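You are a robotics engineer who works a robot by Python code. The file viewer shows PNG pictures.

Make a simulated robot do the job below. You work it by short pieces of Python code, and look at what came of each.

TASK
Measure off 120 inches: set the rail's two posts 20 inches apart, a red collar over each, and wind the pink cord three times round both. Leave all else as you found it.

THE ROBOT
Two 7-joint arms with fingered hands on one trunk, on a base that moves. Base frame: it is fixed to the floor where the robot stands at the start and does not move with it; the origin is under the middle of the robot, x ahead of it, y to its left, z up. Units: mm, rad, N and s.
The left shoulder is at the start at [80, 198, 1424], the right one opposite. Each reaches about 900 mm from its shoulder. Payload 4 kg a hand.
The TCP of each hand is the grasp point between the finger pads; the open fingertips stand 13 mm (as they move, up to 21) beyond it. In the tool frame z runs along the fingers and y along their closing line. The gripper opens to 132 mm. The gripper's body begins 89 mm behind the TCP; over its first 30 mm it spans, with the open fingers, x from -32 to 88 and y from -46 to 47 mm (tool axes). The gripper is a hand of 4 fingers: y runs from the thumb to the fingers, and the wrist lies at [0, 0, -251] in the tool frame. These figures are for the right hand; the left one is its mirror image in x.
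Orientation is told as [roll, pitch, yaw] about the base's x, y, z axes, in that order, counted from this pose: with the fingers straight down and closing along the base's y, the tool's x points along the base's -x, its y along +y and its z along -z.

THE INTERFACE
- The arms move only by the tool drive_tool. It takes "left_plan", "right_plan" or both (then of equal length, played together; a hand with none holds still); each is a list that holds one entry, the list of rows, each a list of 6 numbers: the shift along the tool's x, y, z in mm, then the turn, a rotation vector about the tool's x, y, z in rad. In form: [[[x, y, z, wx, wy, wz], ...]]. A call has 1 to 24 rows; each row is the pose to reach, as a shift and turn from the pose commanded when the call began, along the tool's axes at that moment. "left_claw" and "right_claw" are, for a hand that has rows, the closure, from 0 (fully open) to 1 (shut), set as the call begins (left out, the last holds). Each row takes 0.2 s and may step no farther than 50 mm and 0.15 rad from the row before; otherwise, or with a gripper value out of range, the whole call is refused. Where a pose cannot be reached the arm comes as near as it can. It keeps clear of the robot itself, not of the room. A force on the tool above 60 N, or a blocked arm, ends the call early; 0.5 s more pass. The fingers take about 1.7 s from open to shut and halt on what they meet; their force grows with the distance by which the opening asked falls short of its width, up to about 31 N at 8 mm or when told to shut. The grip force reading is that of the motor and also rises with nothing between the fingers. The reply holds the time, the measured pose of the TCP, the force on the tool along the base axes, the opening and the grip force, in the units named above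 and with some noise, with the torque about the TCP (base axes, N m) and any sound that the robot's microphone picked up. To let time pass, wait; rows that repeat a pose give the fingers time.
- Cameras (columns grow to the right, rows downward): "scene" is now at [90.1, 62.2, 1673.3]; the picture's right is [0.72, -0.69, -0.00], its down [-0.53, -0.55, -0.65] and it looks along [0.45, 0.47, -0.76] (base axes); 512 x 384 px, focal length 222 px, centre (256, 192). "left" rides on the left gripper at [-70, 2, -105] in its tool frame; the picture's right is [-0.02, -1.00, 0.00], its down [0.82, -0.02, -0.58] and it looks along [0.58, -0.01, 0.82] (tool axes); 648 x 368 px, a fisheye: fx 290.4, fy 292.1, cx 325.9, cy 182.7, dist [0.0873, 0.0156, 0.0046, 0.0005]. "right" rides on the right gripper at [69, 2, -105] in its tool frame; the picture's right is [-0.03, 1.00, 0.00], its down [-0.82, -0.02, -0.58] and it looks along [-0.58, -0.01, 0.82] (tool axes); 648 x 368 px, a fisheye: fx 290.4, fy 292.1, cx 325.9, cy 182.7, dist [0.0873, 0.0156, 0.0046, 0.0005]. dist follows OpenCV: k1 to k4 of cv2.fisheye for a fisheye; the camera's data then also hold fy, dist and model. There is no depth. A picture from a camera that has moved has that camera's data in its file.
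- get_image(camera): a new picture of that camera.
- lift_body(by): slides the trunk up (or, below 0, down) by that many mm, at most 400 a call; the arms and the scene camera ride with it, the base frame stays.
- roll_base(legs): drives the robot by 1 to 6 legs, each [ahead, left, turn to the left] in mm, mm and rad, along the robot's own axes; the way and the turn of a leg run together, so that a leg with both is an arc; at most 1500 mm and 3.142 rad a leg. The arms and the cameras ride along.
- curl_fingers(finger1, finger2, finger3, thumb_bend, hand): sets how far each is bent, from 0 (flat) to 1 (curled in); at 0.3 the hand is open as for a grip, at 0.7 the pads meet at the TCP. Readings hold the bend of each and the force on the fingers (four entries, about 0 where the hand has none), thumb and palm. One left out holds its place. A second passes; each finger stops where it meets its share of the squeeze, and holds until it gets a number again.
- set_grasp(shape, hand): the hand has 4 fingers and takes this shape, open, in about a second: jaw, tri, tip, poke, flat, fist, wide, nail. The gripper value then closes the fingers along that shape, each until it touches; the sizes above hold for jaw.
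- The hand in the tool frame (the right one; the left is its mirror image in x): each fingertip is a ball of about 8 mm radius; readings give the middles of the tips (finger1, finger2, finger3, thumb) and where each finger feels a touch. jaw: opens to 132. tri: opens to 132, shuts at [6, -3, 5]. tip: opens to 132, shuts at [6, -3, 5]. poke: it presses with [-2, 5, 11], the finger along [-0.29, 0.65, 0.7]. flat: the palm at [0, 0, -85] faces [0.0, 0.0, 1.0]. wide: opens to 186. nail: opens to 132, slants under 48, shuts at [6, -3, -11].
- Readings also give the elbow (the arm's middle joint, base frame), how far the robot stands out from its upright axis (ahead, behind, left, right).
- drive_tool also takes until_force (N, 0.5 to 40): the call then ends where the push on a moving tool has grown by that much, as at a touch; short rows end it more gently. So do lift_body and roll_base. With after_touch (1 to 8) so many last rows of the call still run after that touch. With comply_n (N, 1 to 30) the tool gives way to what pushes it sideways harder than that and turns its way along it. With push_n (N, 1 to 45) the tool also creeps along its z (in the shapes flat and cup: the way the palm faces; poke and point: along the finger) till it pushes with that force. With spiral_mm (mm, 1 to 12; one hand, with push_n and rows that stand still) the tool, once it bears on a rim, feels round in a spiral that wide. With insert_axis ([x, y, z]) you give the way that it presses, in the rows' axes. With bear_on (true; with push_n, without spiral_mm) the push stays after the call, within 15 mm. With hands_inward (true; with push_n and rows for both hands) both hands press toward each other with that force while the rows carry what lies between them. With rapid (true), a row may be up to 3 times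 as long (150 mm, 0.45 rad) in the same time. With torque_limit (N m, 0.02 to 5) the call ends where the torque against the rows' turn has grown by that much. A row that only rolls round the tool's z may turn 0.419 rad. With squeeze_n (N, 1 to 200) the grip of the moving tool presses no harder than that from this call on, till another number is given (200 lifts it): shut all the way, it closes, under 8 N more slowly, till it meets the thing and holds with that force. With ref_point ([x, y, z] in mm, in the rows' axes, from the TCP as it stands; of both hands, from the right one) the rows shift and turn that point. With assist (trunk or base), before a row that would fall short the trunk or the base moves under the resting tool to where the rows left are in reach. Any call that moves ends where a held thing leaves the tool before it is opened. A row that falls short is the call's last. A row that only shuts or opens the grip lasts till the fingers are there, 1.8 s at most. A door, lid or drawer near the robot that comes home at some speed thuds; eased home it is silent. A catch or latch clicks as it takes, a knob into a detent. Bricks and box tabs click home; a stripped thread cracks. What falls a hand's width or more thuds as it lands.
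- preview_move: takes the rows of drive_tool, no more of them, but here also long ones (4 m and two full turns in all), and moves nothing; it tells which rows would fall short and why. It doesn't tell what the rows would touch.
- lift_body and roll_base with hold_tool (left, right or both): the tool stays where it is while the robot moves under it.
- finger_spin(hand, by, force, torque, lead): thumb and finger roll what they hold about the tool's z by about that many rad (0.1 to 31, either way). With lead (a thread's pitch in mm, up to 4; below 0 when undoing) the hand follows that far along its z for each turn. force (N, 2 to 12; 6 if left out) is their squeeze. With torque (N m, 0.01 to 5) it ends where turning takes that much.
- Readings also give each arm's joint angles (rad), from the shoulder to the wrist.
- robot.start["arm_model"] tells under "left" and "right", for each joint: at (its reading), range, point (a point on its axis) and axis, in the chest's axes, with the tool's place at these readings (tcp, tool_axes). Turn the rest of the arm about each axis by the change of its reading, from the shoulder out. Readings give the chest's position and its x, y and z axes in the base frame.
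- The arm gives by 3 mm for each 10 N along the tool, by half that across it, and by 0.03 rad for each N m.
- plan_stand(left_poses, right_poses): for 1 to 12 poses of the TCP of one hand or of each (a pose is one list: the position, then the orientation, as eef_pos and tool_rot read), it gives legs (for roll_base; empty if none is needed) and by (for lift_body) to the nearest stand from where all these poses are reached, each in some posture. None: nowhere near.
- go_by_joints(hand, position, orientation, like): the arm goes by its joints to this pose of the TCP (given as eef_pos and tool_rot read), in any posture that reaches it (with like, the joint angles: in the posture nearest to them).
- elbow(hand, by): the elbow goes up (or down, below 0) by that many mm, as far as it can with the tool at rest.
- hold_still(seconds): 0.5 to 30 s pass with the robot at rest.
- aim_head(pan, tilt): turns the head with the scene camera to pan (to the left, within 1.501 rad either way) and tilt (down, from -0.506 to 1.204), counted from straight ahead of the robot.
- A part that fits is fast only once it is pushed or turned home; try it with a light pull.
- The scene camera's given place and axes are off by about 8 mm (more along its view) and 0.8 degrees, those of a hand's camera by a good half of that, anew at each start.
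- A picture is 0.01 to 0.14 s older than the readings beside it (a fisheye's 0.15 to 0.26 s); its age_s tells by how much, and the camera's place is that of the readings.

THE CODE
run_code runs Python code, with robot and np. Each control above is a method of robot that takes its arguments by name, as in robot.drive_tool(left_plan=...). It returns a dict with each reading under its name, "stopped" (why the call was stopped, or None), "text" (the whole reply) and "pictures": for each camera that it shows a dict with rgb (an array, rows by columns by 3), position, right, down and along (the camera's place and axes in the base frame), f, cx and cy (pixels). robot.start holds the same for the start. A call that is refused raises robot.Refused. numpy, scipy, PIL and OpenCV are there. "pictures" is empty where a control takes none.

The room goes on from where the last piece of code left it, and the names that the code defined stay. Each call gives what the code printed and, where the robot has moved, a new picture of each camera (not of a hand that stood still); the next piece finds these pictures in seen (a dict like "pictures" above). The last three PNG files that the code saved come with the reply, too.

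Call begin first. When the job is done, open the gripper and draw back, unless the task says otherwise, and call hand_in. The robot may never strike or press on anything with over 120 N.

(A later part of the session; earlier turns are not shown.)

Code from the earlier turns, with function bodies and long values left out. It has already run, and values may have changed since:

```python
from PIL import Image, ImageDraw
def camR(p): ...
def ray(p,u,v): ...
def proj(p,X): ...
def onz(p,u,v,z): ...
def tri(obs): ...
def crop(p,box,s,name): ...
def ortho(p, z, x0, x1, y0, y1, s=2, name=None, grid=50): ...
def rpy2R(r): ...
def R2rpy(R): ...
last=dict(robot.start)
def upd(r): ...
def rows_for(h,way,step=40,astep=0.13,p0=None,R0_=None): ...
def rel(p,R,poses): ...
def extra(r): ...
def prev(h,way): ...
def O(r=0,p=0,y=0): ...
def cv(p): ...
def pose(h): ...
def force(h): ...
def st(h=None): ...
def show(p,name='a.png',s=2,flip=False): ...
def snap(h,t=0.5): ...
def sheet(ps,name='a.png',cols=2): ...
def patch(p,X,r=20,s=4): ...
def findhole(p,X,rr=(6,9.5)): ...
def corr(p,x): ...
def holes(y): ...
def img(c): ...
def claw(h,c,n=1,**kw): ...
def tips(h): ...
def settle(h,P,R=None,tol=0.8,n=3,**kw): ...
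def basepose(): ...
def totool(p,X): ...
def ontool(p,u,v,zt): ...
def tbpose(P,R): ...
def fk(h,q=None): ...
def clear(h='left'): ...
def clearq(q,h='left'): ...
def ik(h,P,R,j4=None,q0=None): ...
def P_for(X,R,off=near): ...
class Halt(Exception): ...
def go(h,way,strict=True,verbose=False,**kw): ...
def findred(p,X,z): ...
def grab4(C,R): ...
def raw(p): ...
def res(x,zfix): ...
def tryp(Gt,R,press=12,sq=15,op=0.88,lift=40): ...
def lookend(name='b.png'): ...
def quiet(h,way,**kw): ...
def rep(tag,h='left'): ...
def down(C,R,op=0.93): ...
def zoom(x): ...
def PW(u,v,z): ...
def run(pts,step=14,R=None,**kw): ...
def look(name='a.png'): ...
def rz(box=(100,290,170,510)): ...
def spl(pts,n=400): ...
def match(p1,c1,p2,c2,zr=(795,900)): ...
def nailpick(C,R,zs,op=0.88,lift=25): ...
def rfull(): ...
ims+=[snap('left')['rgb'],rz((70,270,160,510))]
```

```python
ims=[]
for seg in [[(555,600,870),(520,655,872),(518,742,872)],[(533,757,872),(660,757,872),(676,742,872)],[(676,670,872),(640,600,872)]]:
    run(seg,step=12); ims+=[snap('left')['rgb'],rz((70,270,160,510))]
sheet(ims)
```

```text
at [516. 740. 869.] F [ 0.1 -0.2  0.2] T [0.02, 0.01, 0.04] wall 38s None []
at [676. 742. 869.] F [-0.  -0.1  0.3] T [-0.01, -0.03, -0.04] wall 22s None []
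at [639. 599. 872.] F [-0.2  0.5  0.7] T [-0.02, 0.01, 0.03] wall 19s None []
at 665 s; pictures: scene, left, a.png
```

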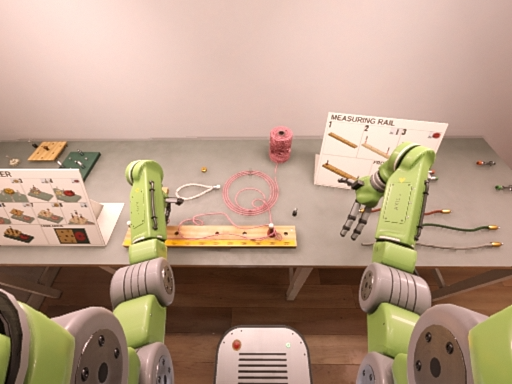

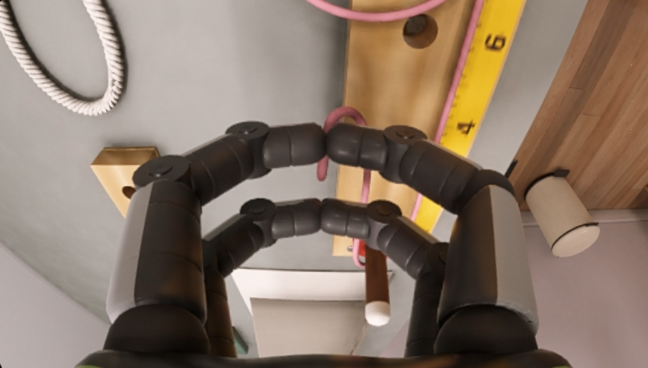

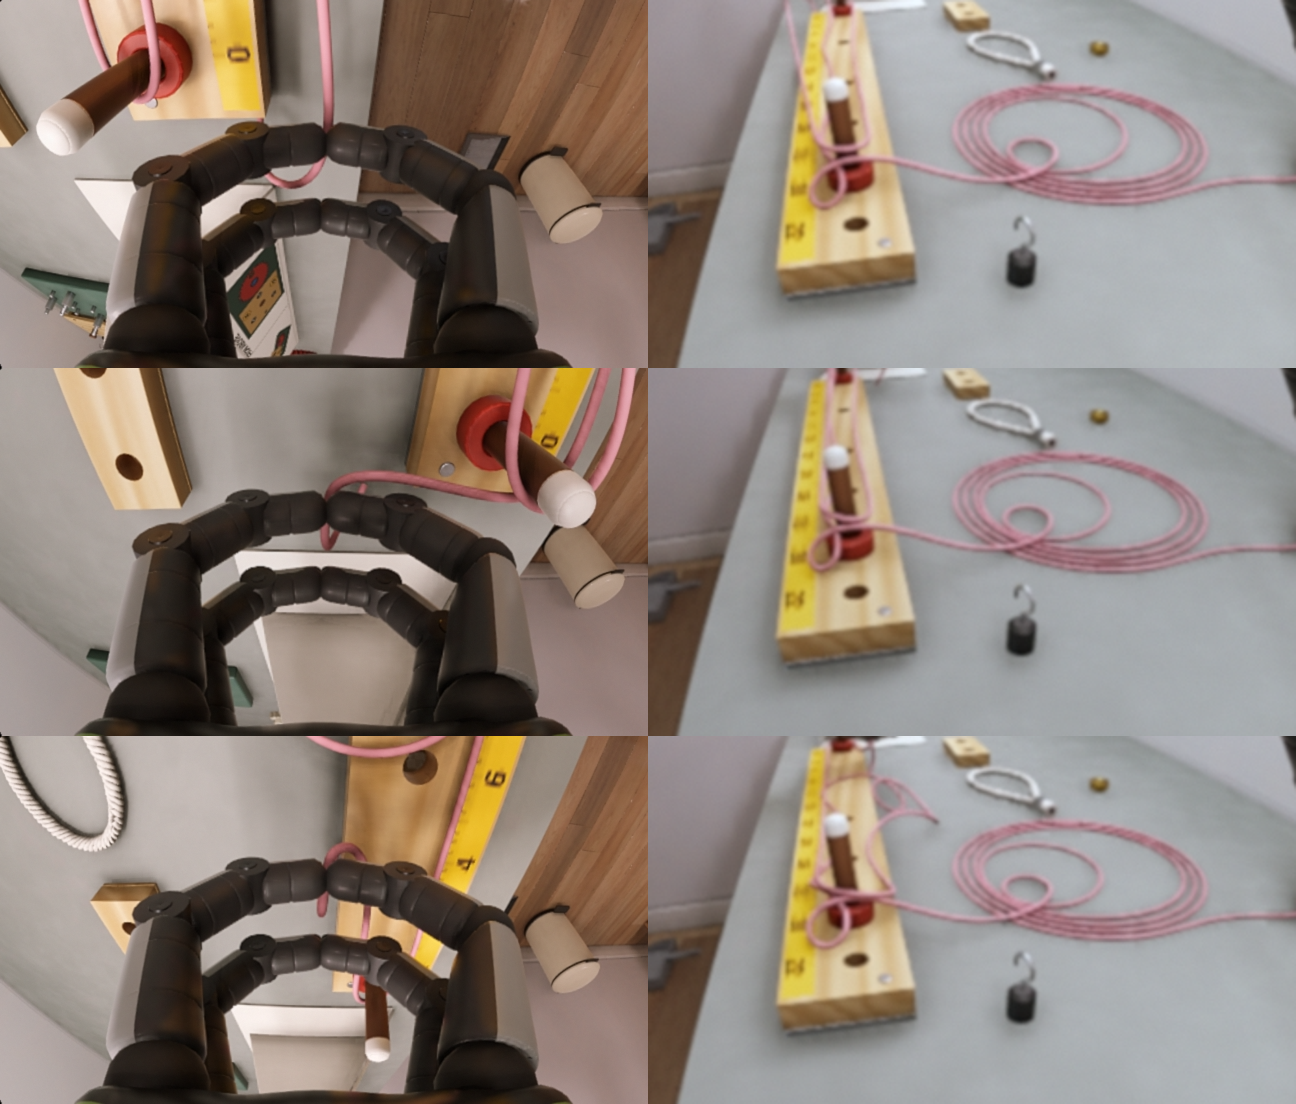

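```python
go('right',([640,250,1010],O(0,-0.1,1.5)))
r1=snap('right'); show(r1,'a.png',flip=True); ortho(r1,826,480,960,100,780,s=2,name='b.png')
```

```text
at 668 s; pictures: scene, right, a.png, b.png
```

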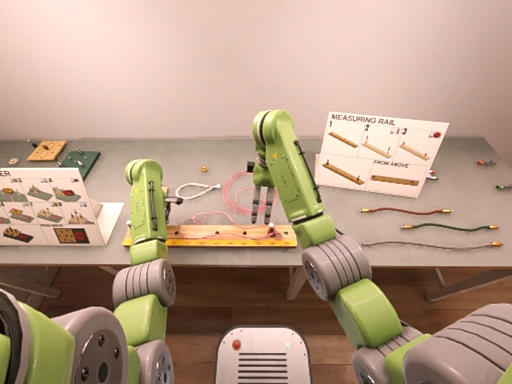

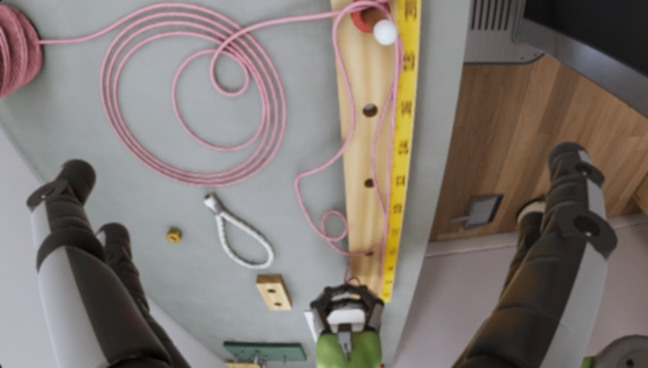

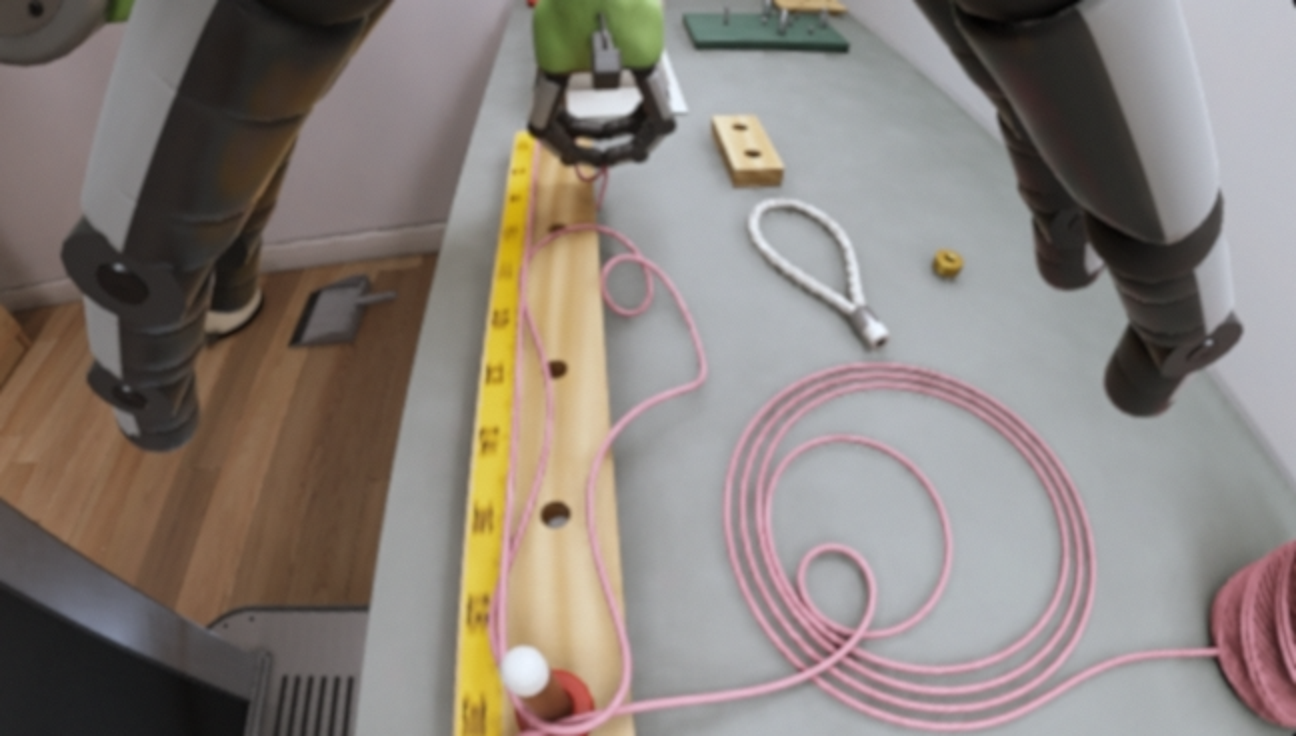

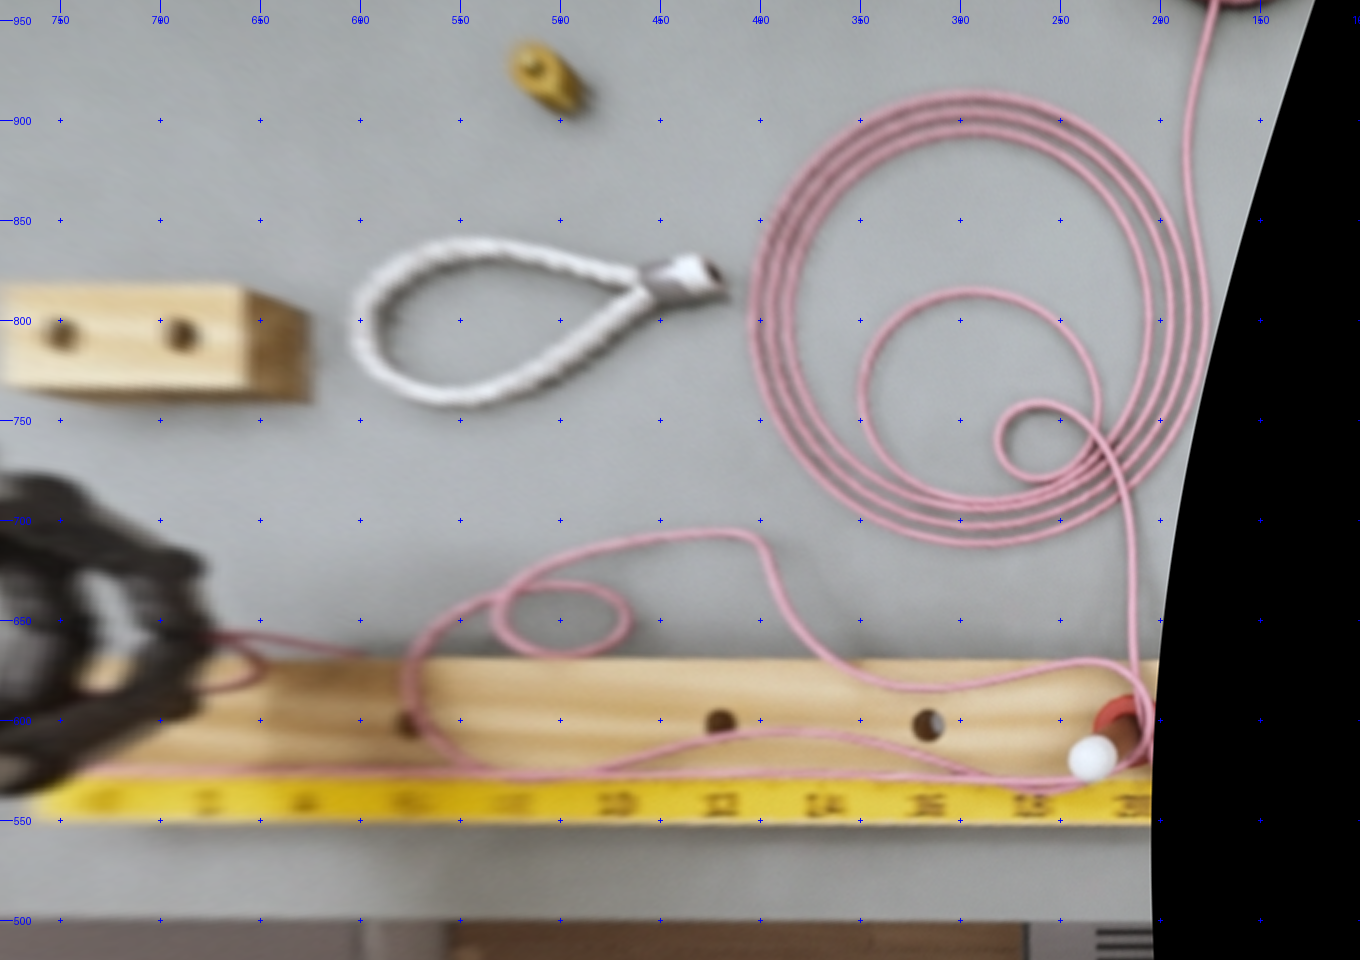

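```python
cur=snap('left')
def fakecam(pinch):
    q=dict(cur); q['position']=cur['position']+(np.array(pinch,float)-tips('left')[[0,3]].mean(0)); return q
c0=fakecam((516,740,869)); c1=fakecam((676,742,869))
print('collar',onz(c0,155,62,840),onz(c1,494,432-368,840))
print('top',tri([(c0,63,129),(c1,567,501-368)]))
print('now', onz(cur,378,314,891))
a=np.hstack([ims[0][:200,:300],ims[2][:200,348:]]); Image.fromarray(a).resize((1500,500),Image.BICUBIC).save('a.png')
for z in (840,850,860,870,880,890):
    print(z,proj(c0,[597.5,729.5,z]).round(),proj(c1,[597.5,729.5,z]).round())
upd(robot.hold_still(seconds=3)); print(force('left'))
```

```text
collar [590.47 716.27 840.  ] [598.636 716.303 840.   ]
top (array([598.481, 714.768, 893.924]), [array([0.1, 1.2]), array([ 0.2, -1.3])])
now [598.675 726.252 891.   ]
840 [150.  89.] [487.  90.]
850 [141. 100.] [496. 101.]
860 [130. 111.] [506. 113.]
870 [118. 125.] [517. 126.]
880 [106. 140.] [529. 142.]
890 [ 92. 157.] [542. 159.]
[-0.447 -0.224  0.4  ]
at 671 s; pictures: scene, a.png
```

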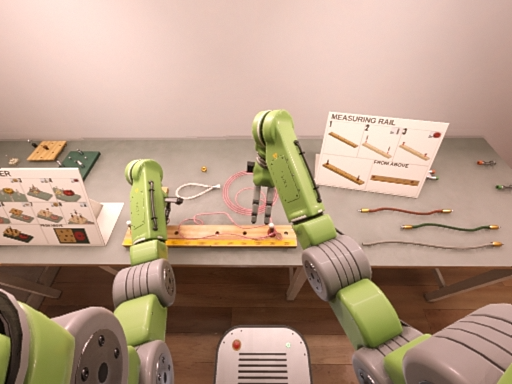

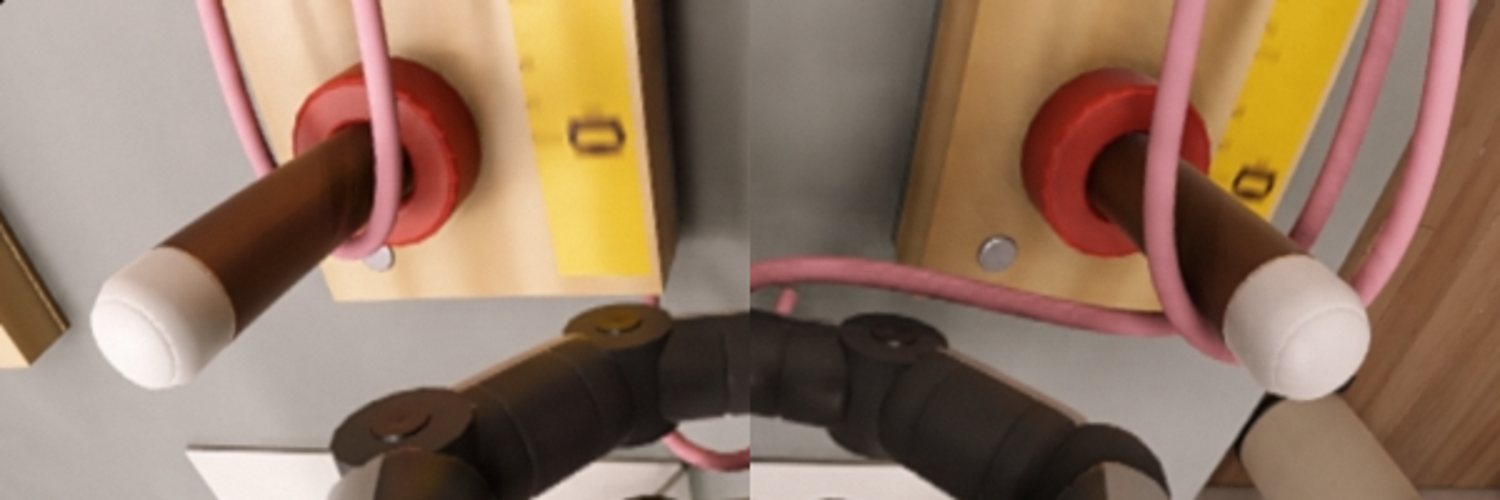

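```python
import inspect
print(pose('left'), pose('right'))
```

```text
(array([639.75 , 621.202, 863.7  ]), array([[-0.001,  1.   , -0.   ],
       [ 0.986,  0.001,  0.168],
       [ 0.168,  0.   , -0.986]])) (array([ 639.642,  250.838, 1011.1  ]), array([[-0.07 , -0.997,  0.008],
       [-0.993,  0.071,  0.096],
       [-0.096, -0.001, -0.995]]))
at 671 s; pictures: none, as the robot has not moved
```

```python
l=img('left'); r=img('right'); s=img('scene')
show(l,'a.png'); show(r,'b.png',flip=True); show(s,'c.png',s=3)
print(last.keys())
```

```text
dict_keys(['stopped', 'text', 'time', 'left_eef_pos', 'left_tool_rot', 'left_force', 'left_ft_torque', 'left_grip_width', 'left_grasp_force', 'left_shape', 'left_bend', 'left_finger forces', 'left_fingertips', 'left_joint angles', 'left_elbow', 'right_eef_pos', 'right_tool_rot', 'right_force', 'right_ft_torque', 'right_grip_width', 'right_grasp_force', 'right_shape', 'right_bend', 'right_finger forces', 'right_fingertips', 'right_joint angles', 'right_elbow', 'trunk travel left (down, up)', 'robot x, y, heading', 'stands out', 'chest position', 'chest axes', 'head pan, tilt', 'pictures', 'arm_model', 'taken', "right joints allow a turn about the tool's z of", "left joints allow a turn about the tool's z of", 'left_mean force', 'right_mean force', 'left hand out of reach, approached as far as the arm can', 'left_touch', 'stopped in row 10 (left hand)', 'stopped in row 5 (left hand)', 'the left tool went since the first touch', 'stopped in row 4 (left hand)', 'stops so far', 'stopped in row 3 (left hand)', 'stopped in row 9 (left hand)', 'right hand out of reach, approached as far as the arm can', 'stopped in row 11 (left hand)', 'stopped in row 12 (left hand)', 'stopped in row 8 (left hand)', 'stopped in row 7 (left hand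)', 'stopped in row 13 (left hand)'])
at 671 s; pictures: a.png, b.png, c.png
```

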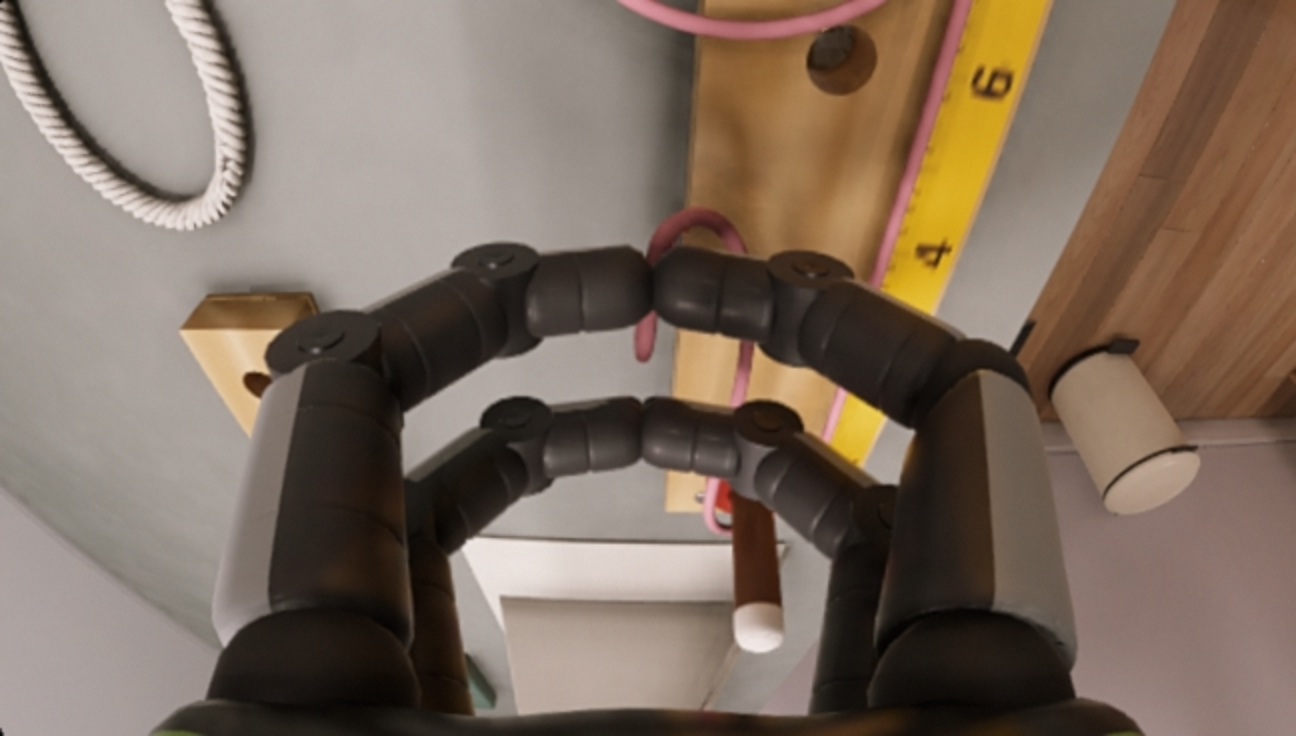

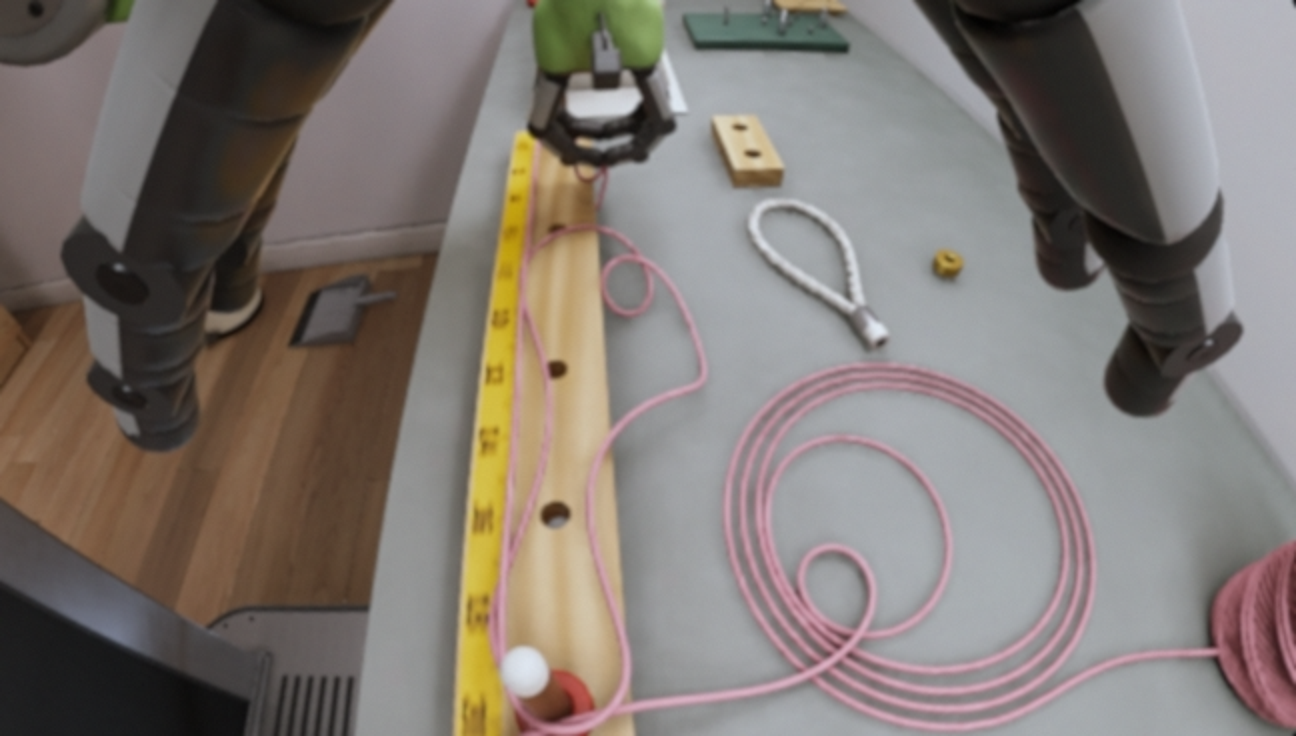

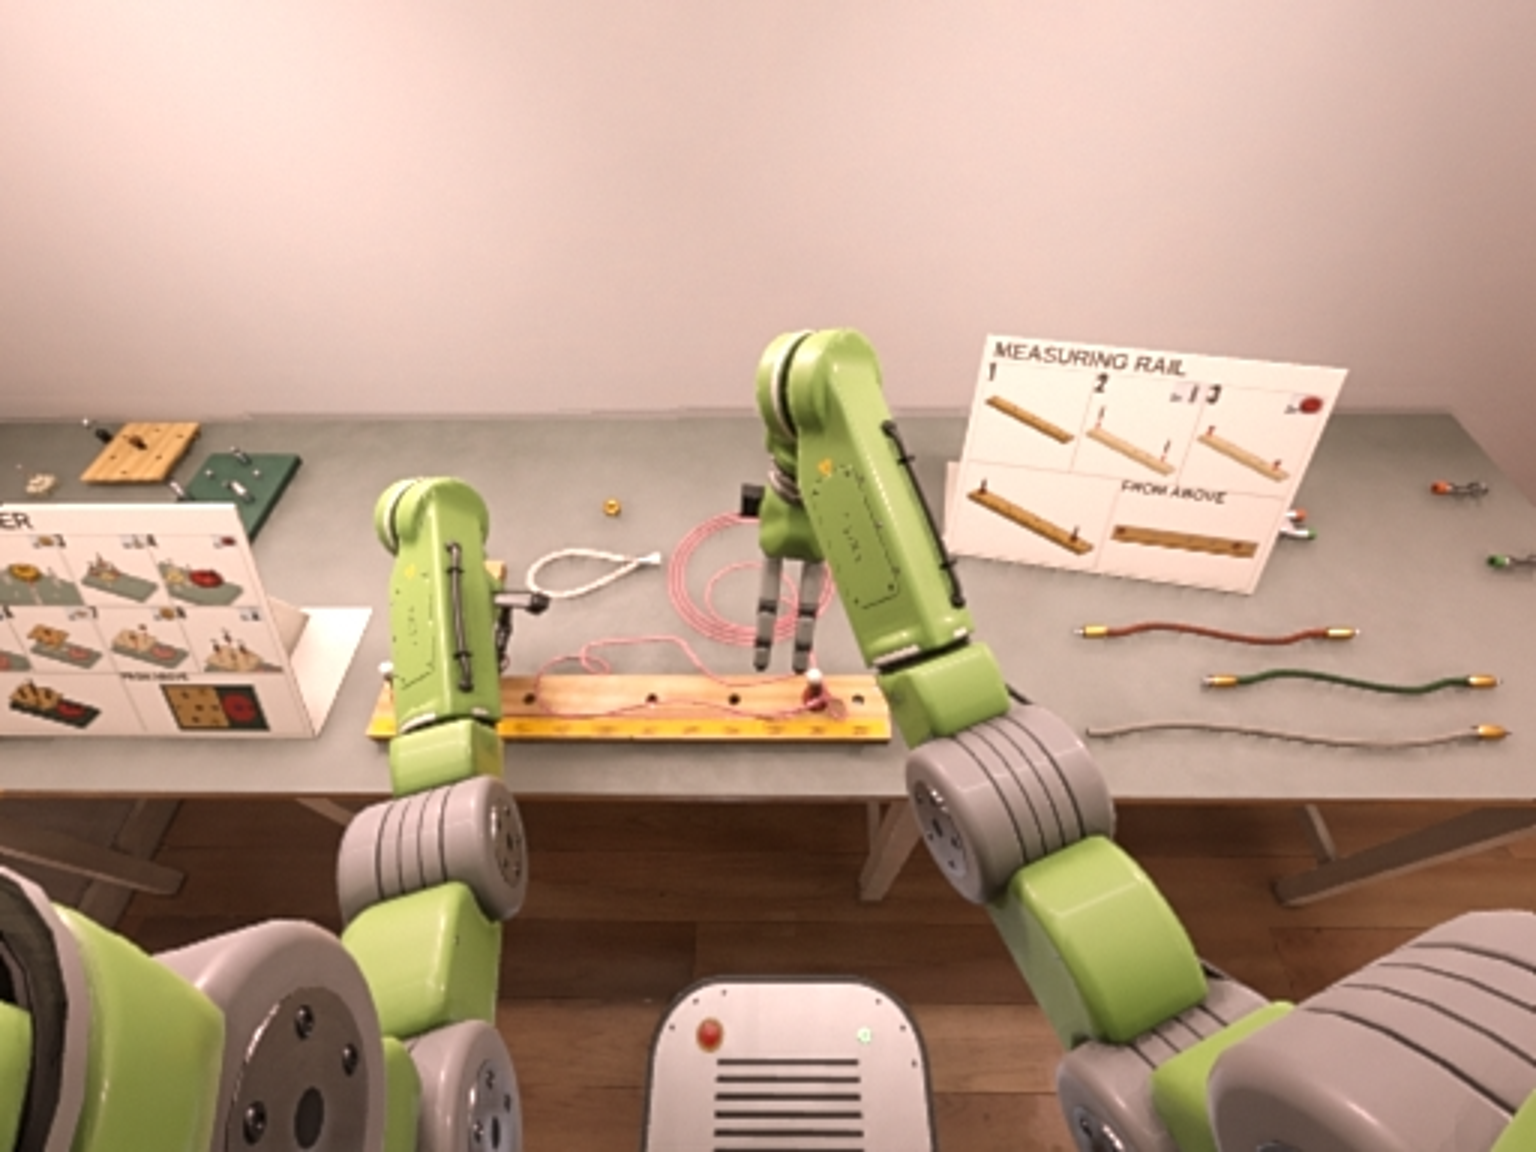

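```python
go('right',[(np.array([630,100,1000.]),O(0,-0.2,1.45)),(np.array([620,20,960.]),O(0,-0.35,1.45))],step=30)
r=snap('right'); show(r,'a.png',flip=True)
Image.fromarray(rz()).resize((1296,736),Image.BICUBIC).save('b.png')
print(pose('right')[0])
```

```text
right T pos [617.   19.5 953.4] rot [ 0.    -0.349  1.453] F [-0.2  0.4  0.5] w 186.5 gf 0.1 ff [0.1, 0.0, 0.1, 0.0, 0.0, 0.1]
  err 7.3 mm 0.003 rad ["right joints allow a turn about the tool's z of: [4.189, -2.094]", 'stops so far: 2']
[616.988  19.659 953.4  ]
at 675 s; pictures: scene, right, a.png, b.png
```

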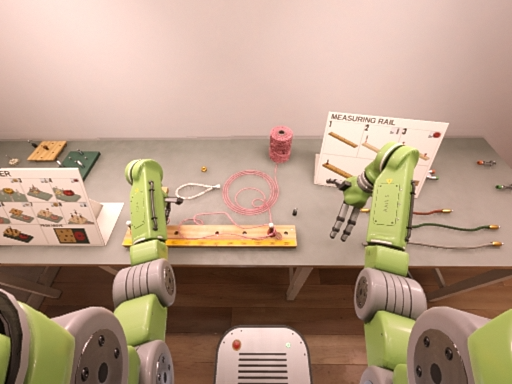

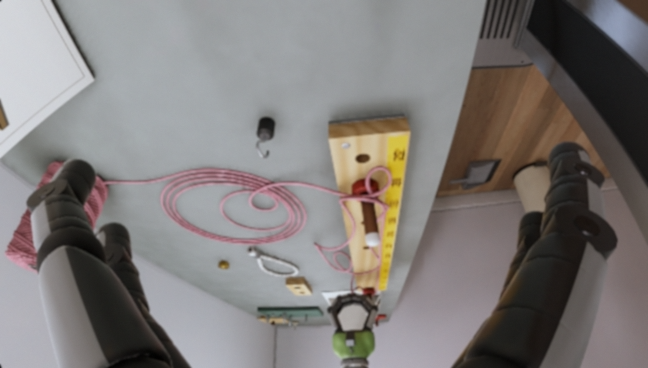

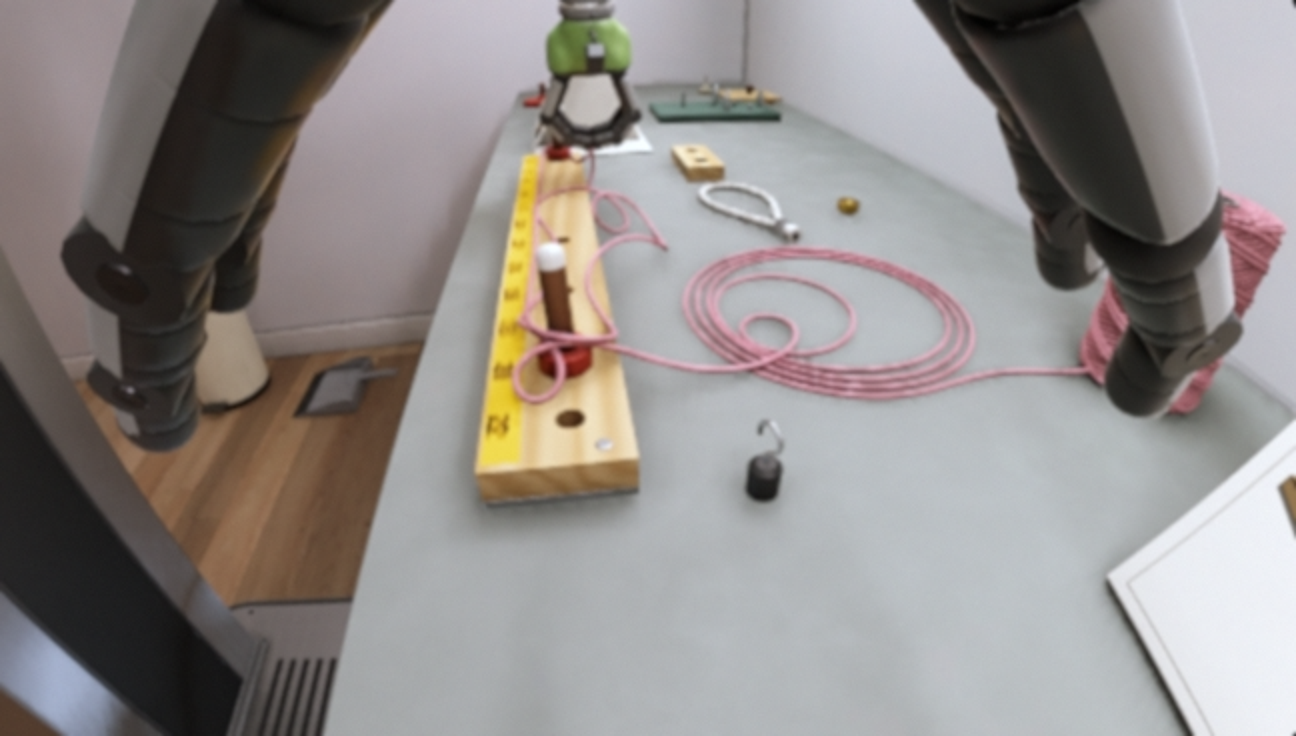

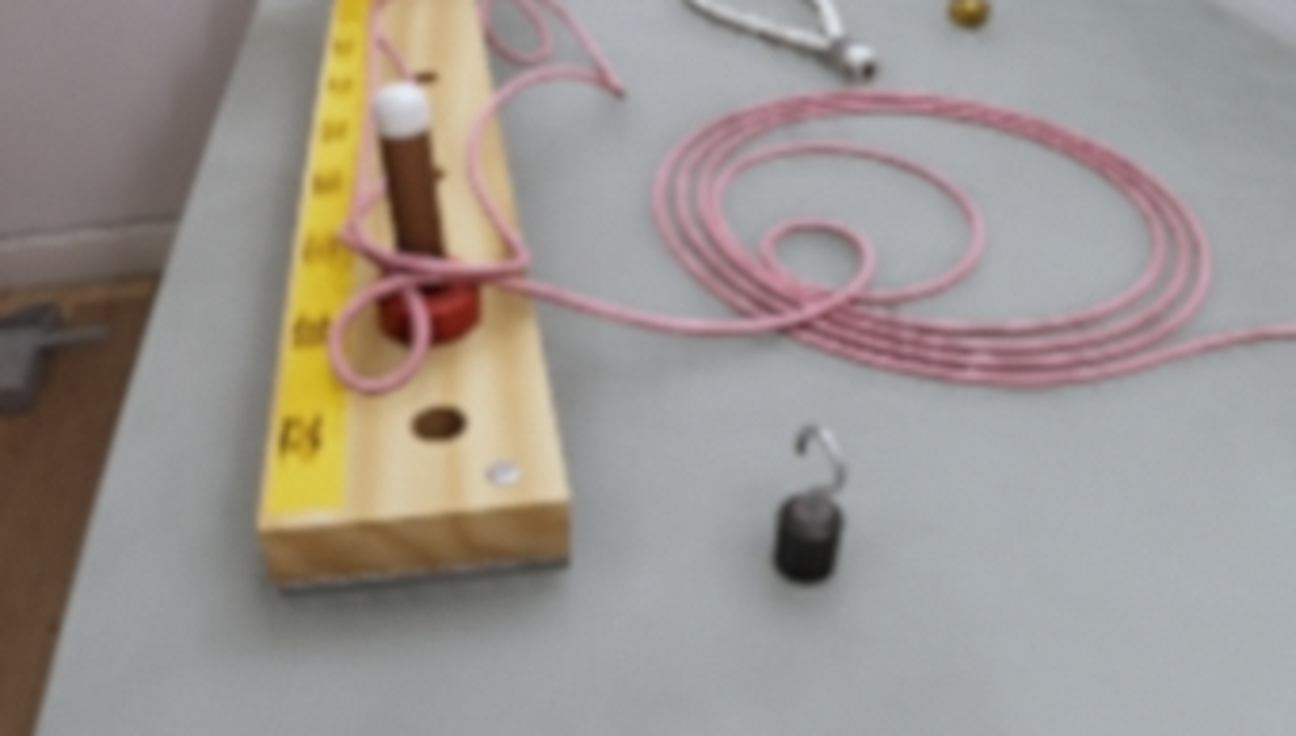

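```python
run([(645,540,868),(650,480,868)],step=12)
l,r,s=look()
```

```text
at [649. 478. 865.] F [0.2 0.1 1.1] T [0.0, 0.05, 0.0] wall 14s None []
at 678 s; pictures: scene, left, a.png
```

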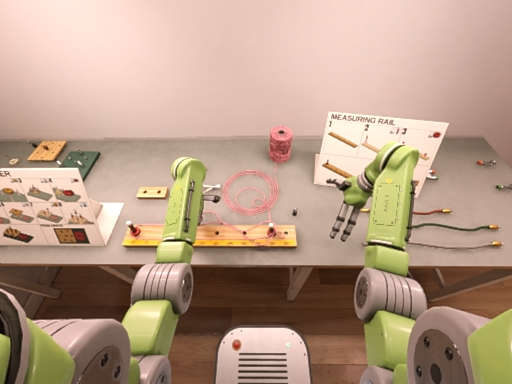

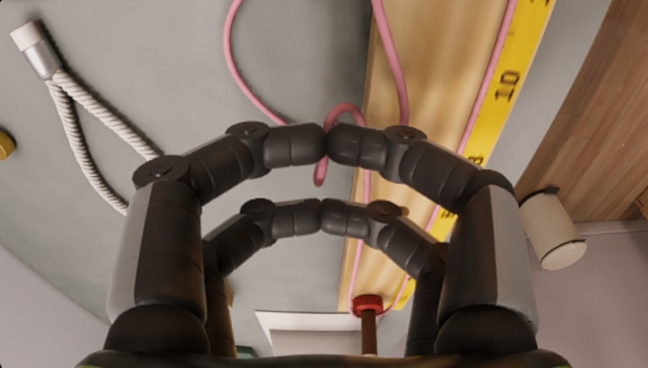

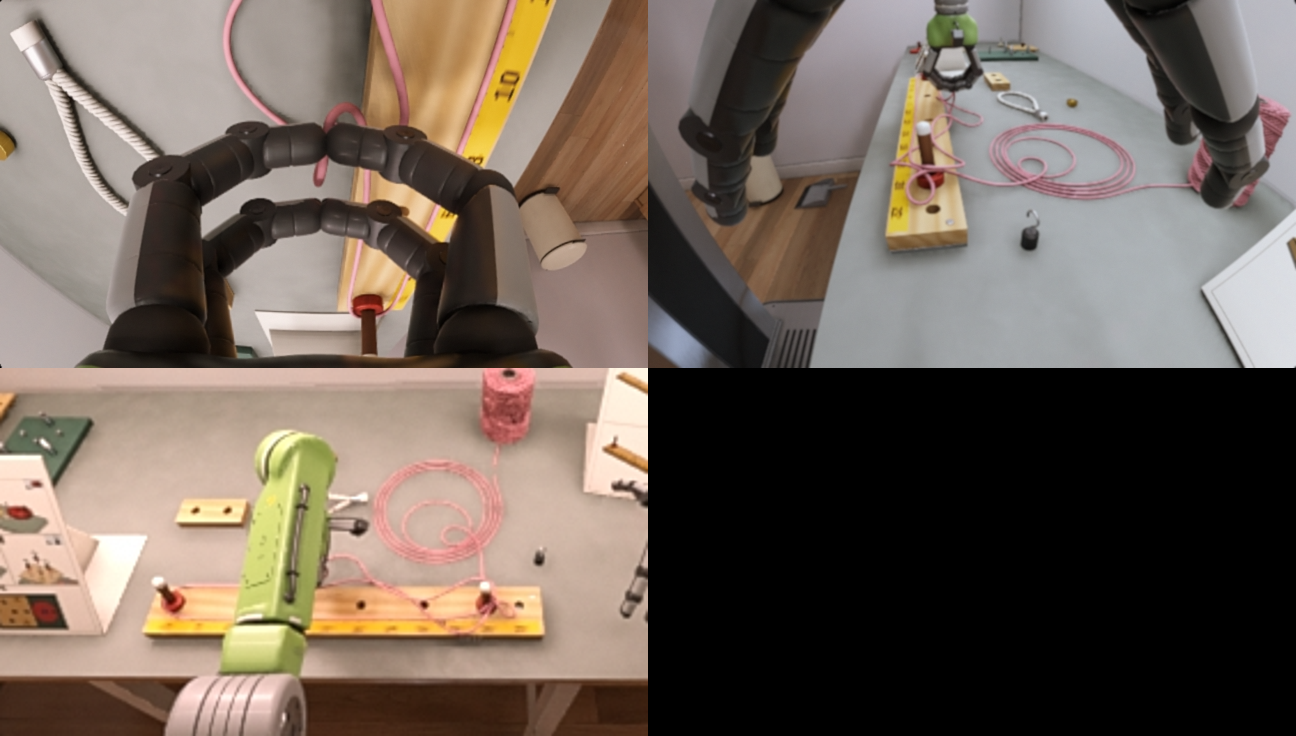

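```python
Image.fromarray(rz((50,240,140,480))).resize((1296,736),Image.BICUBIC).save('b.png')
```

```text
at 678 s; pictures: b.png
```

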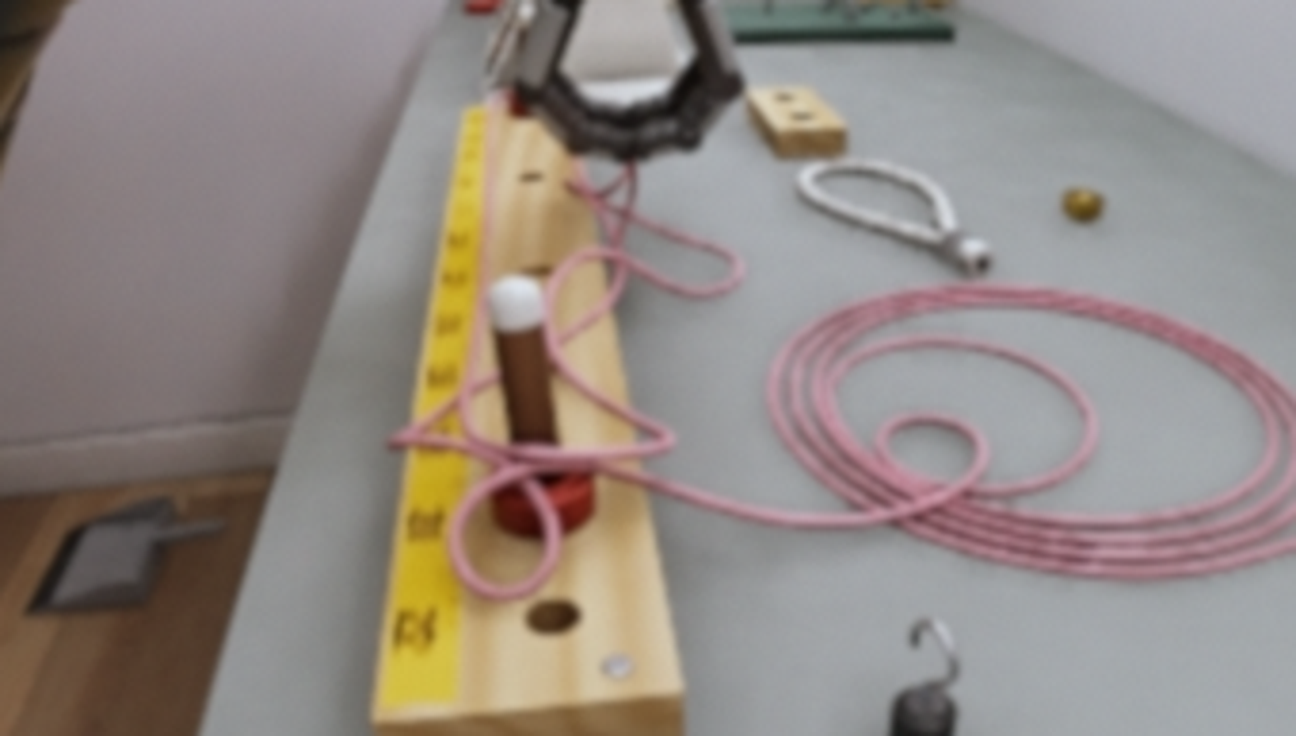

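```python
def look2(box=(50,240,140,480),name='a.png'):
    l=snap('left'); z=rz(box); s=img('scene')
    ss=np.array(Image.fromarray(s['rgb'][150:290,90:337]).resize((648,368),Image.BICUBIC))
    sheet([l,z,ss],name=name); return l,s
run([(655,420,868),(660,360,868)],step=12)
l,s=look2()
```

```text
at [658. 359. 868.] F [ 0.6 -0.2 -0.2] T [0.03, 0.01, -0.02] wall 20s None []
at 681 s; pictures: scene, left, a.png
```

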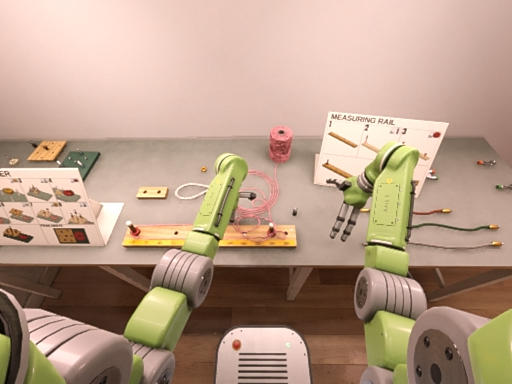

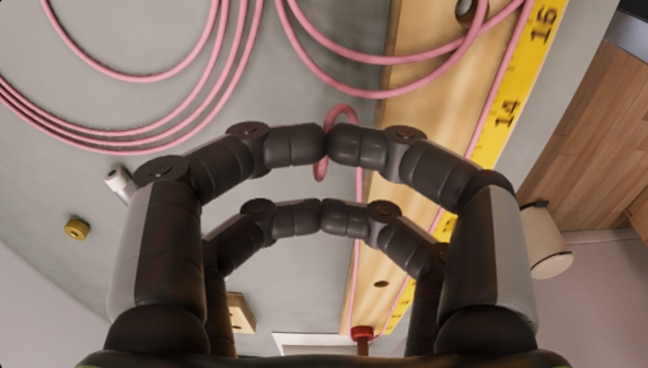

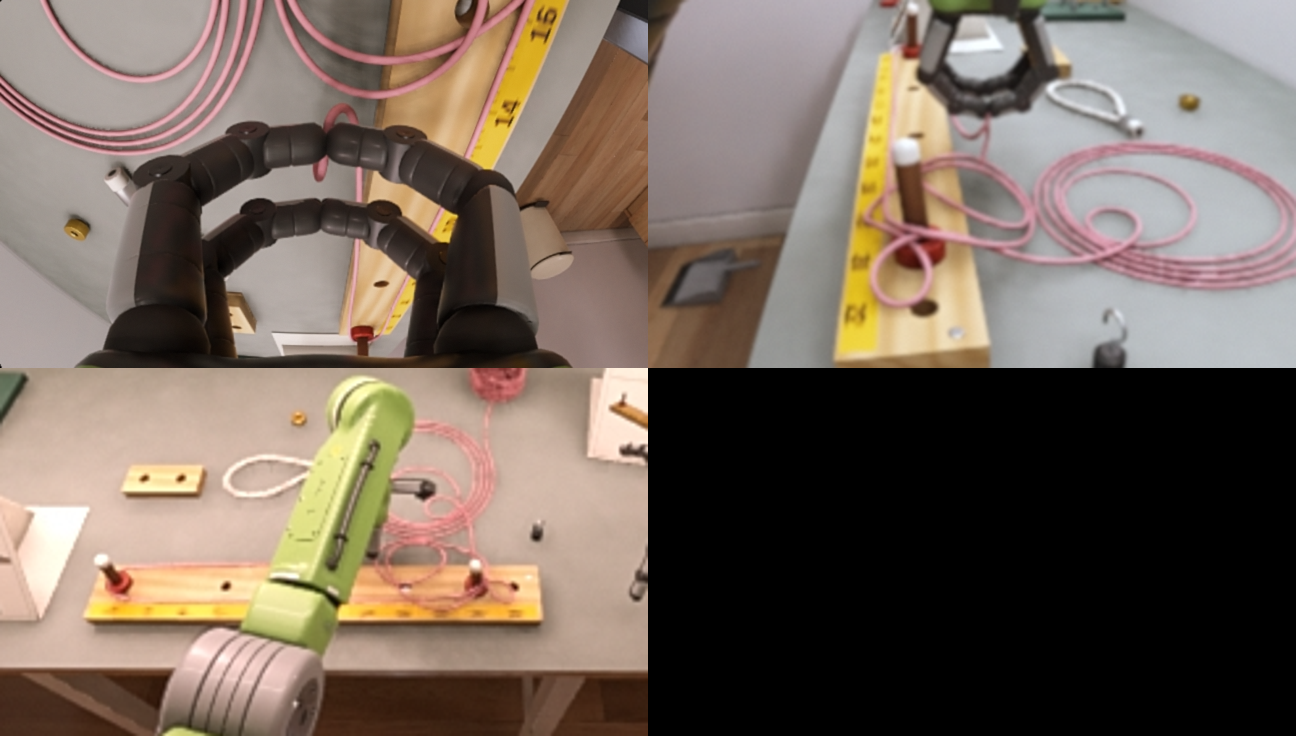

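```python
go('right',(np.array([600,-70,960.]),O(0,-0.4,1.4)),step=30)
run([(668,290,876),(668,250,876)],step=12)
l,s=look2((50,220,160,464))
```

```text
at [668. 251. 876.] F [ 0.6 -0.  -0.8] T [-0.02, -0.02, 0.04] wall 22s None []
at 687 s; pictures: scene, right, left, a.png
```

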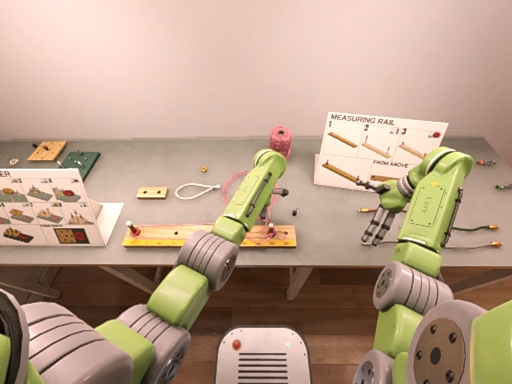

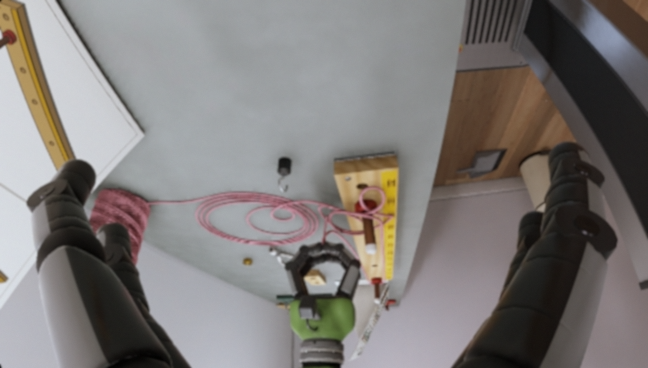

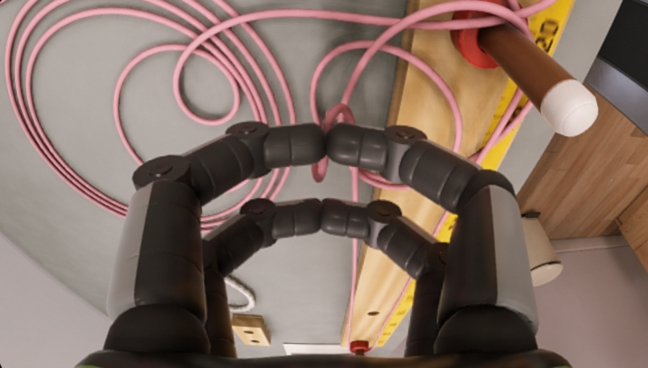

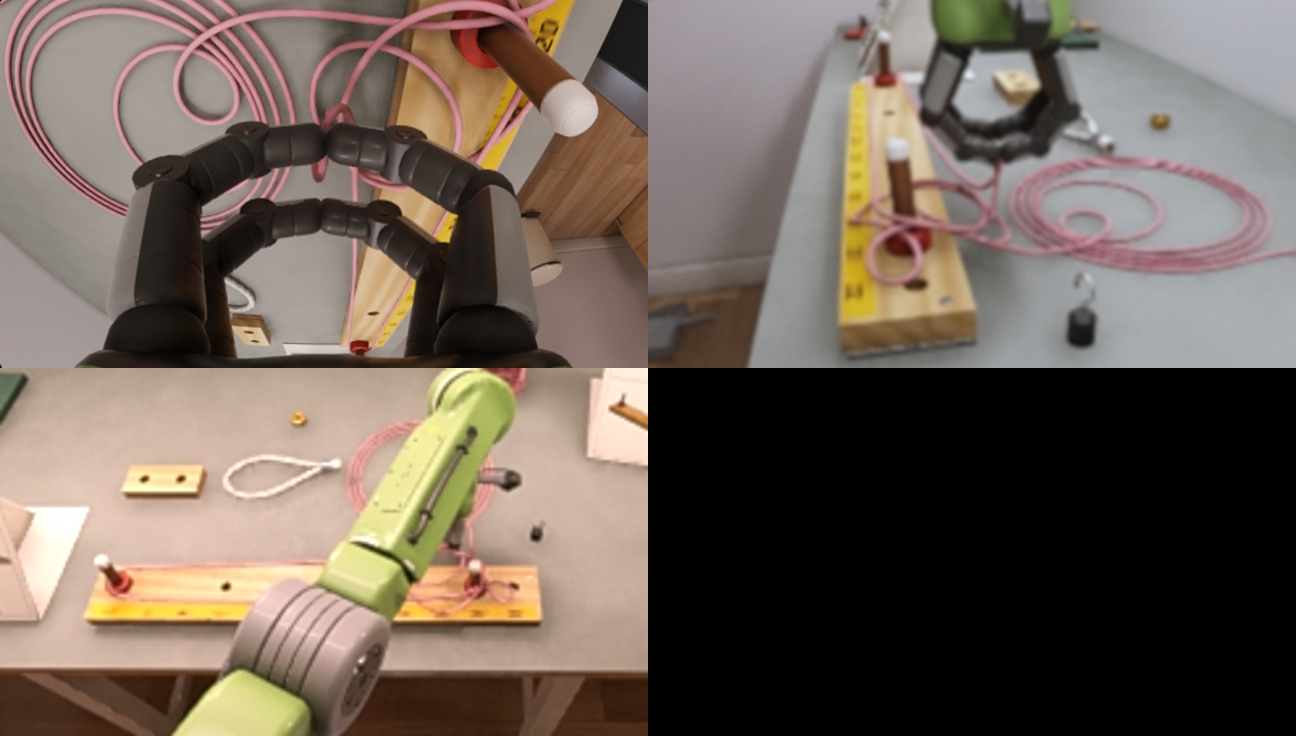

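```python
go('right',(np.array([580,-200,970.]),O(0,-0.45,1.35)),step=30)
run([(668,180,876),(655,145,876),(640,120,876)],step=12)
l,s=look2((50,200,170,438))
```

```text
at [641. 121. 873.] F [-1.3  0.   0.5] T [0.02, -0.03, 0.01] wall 18s None []
at 692 s; pictures: scene, right, left, a.png
```

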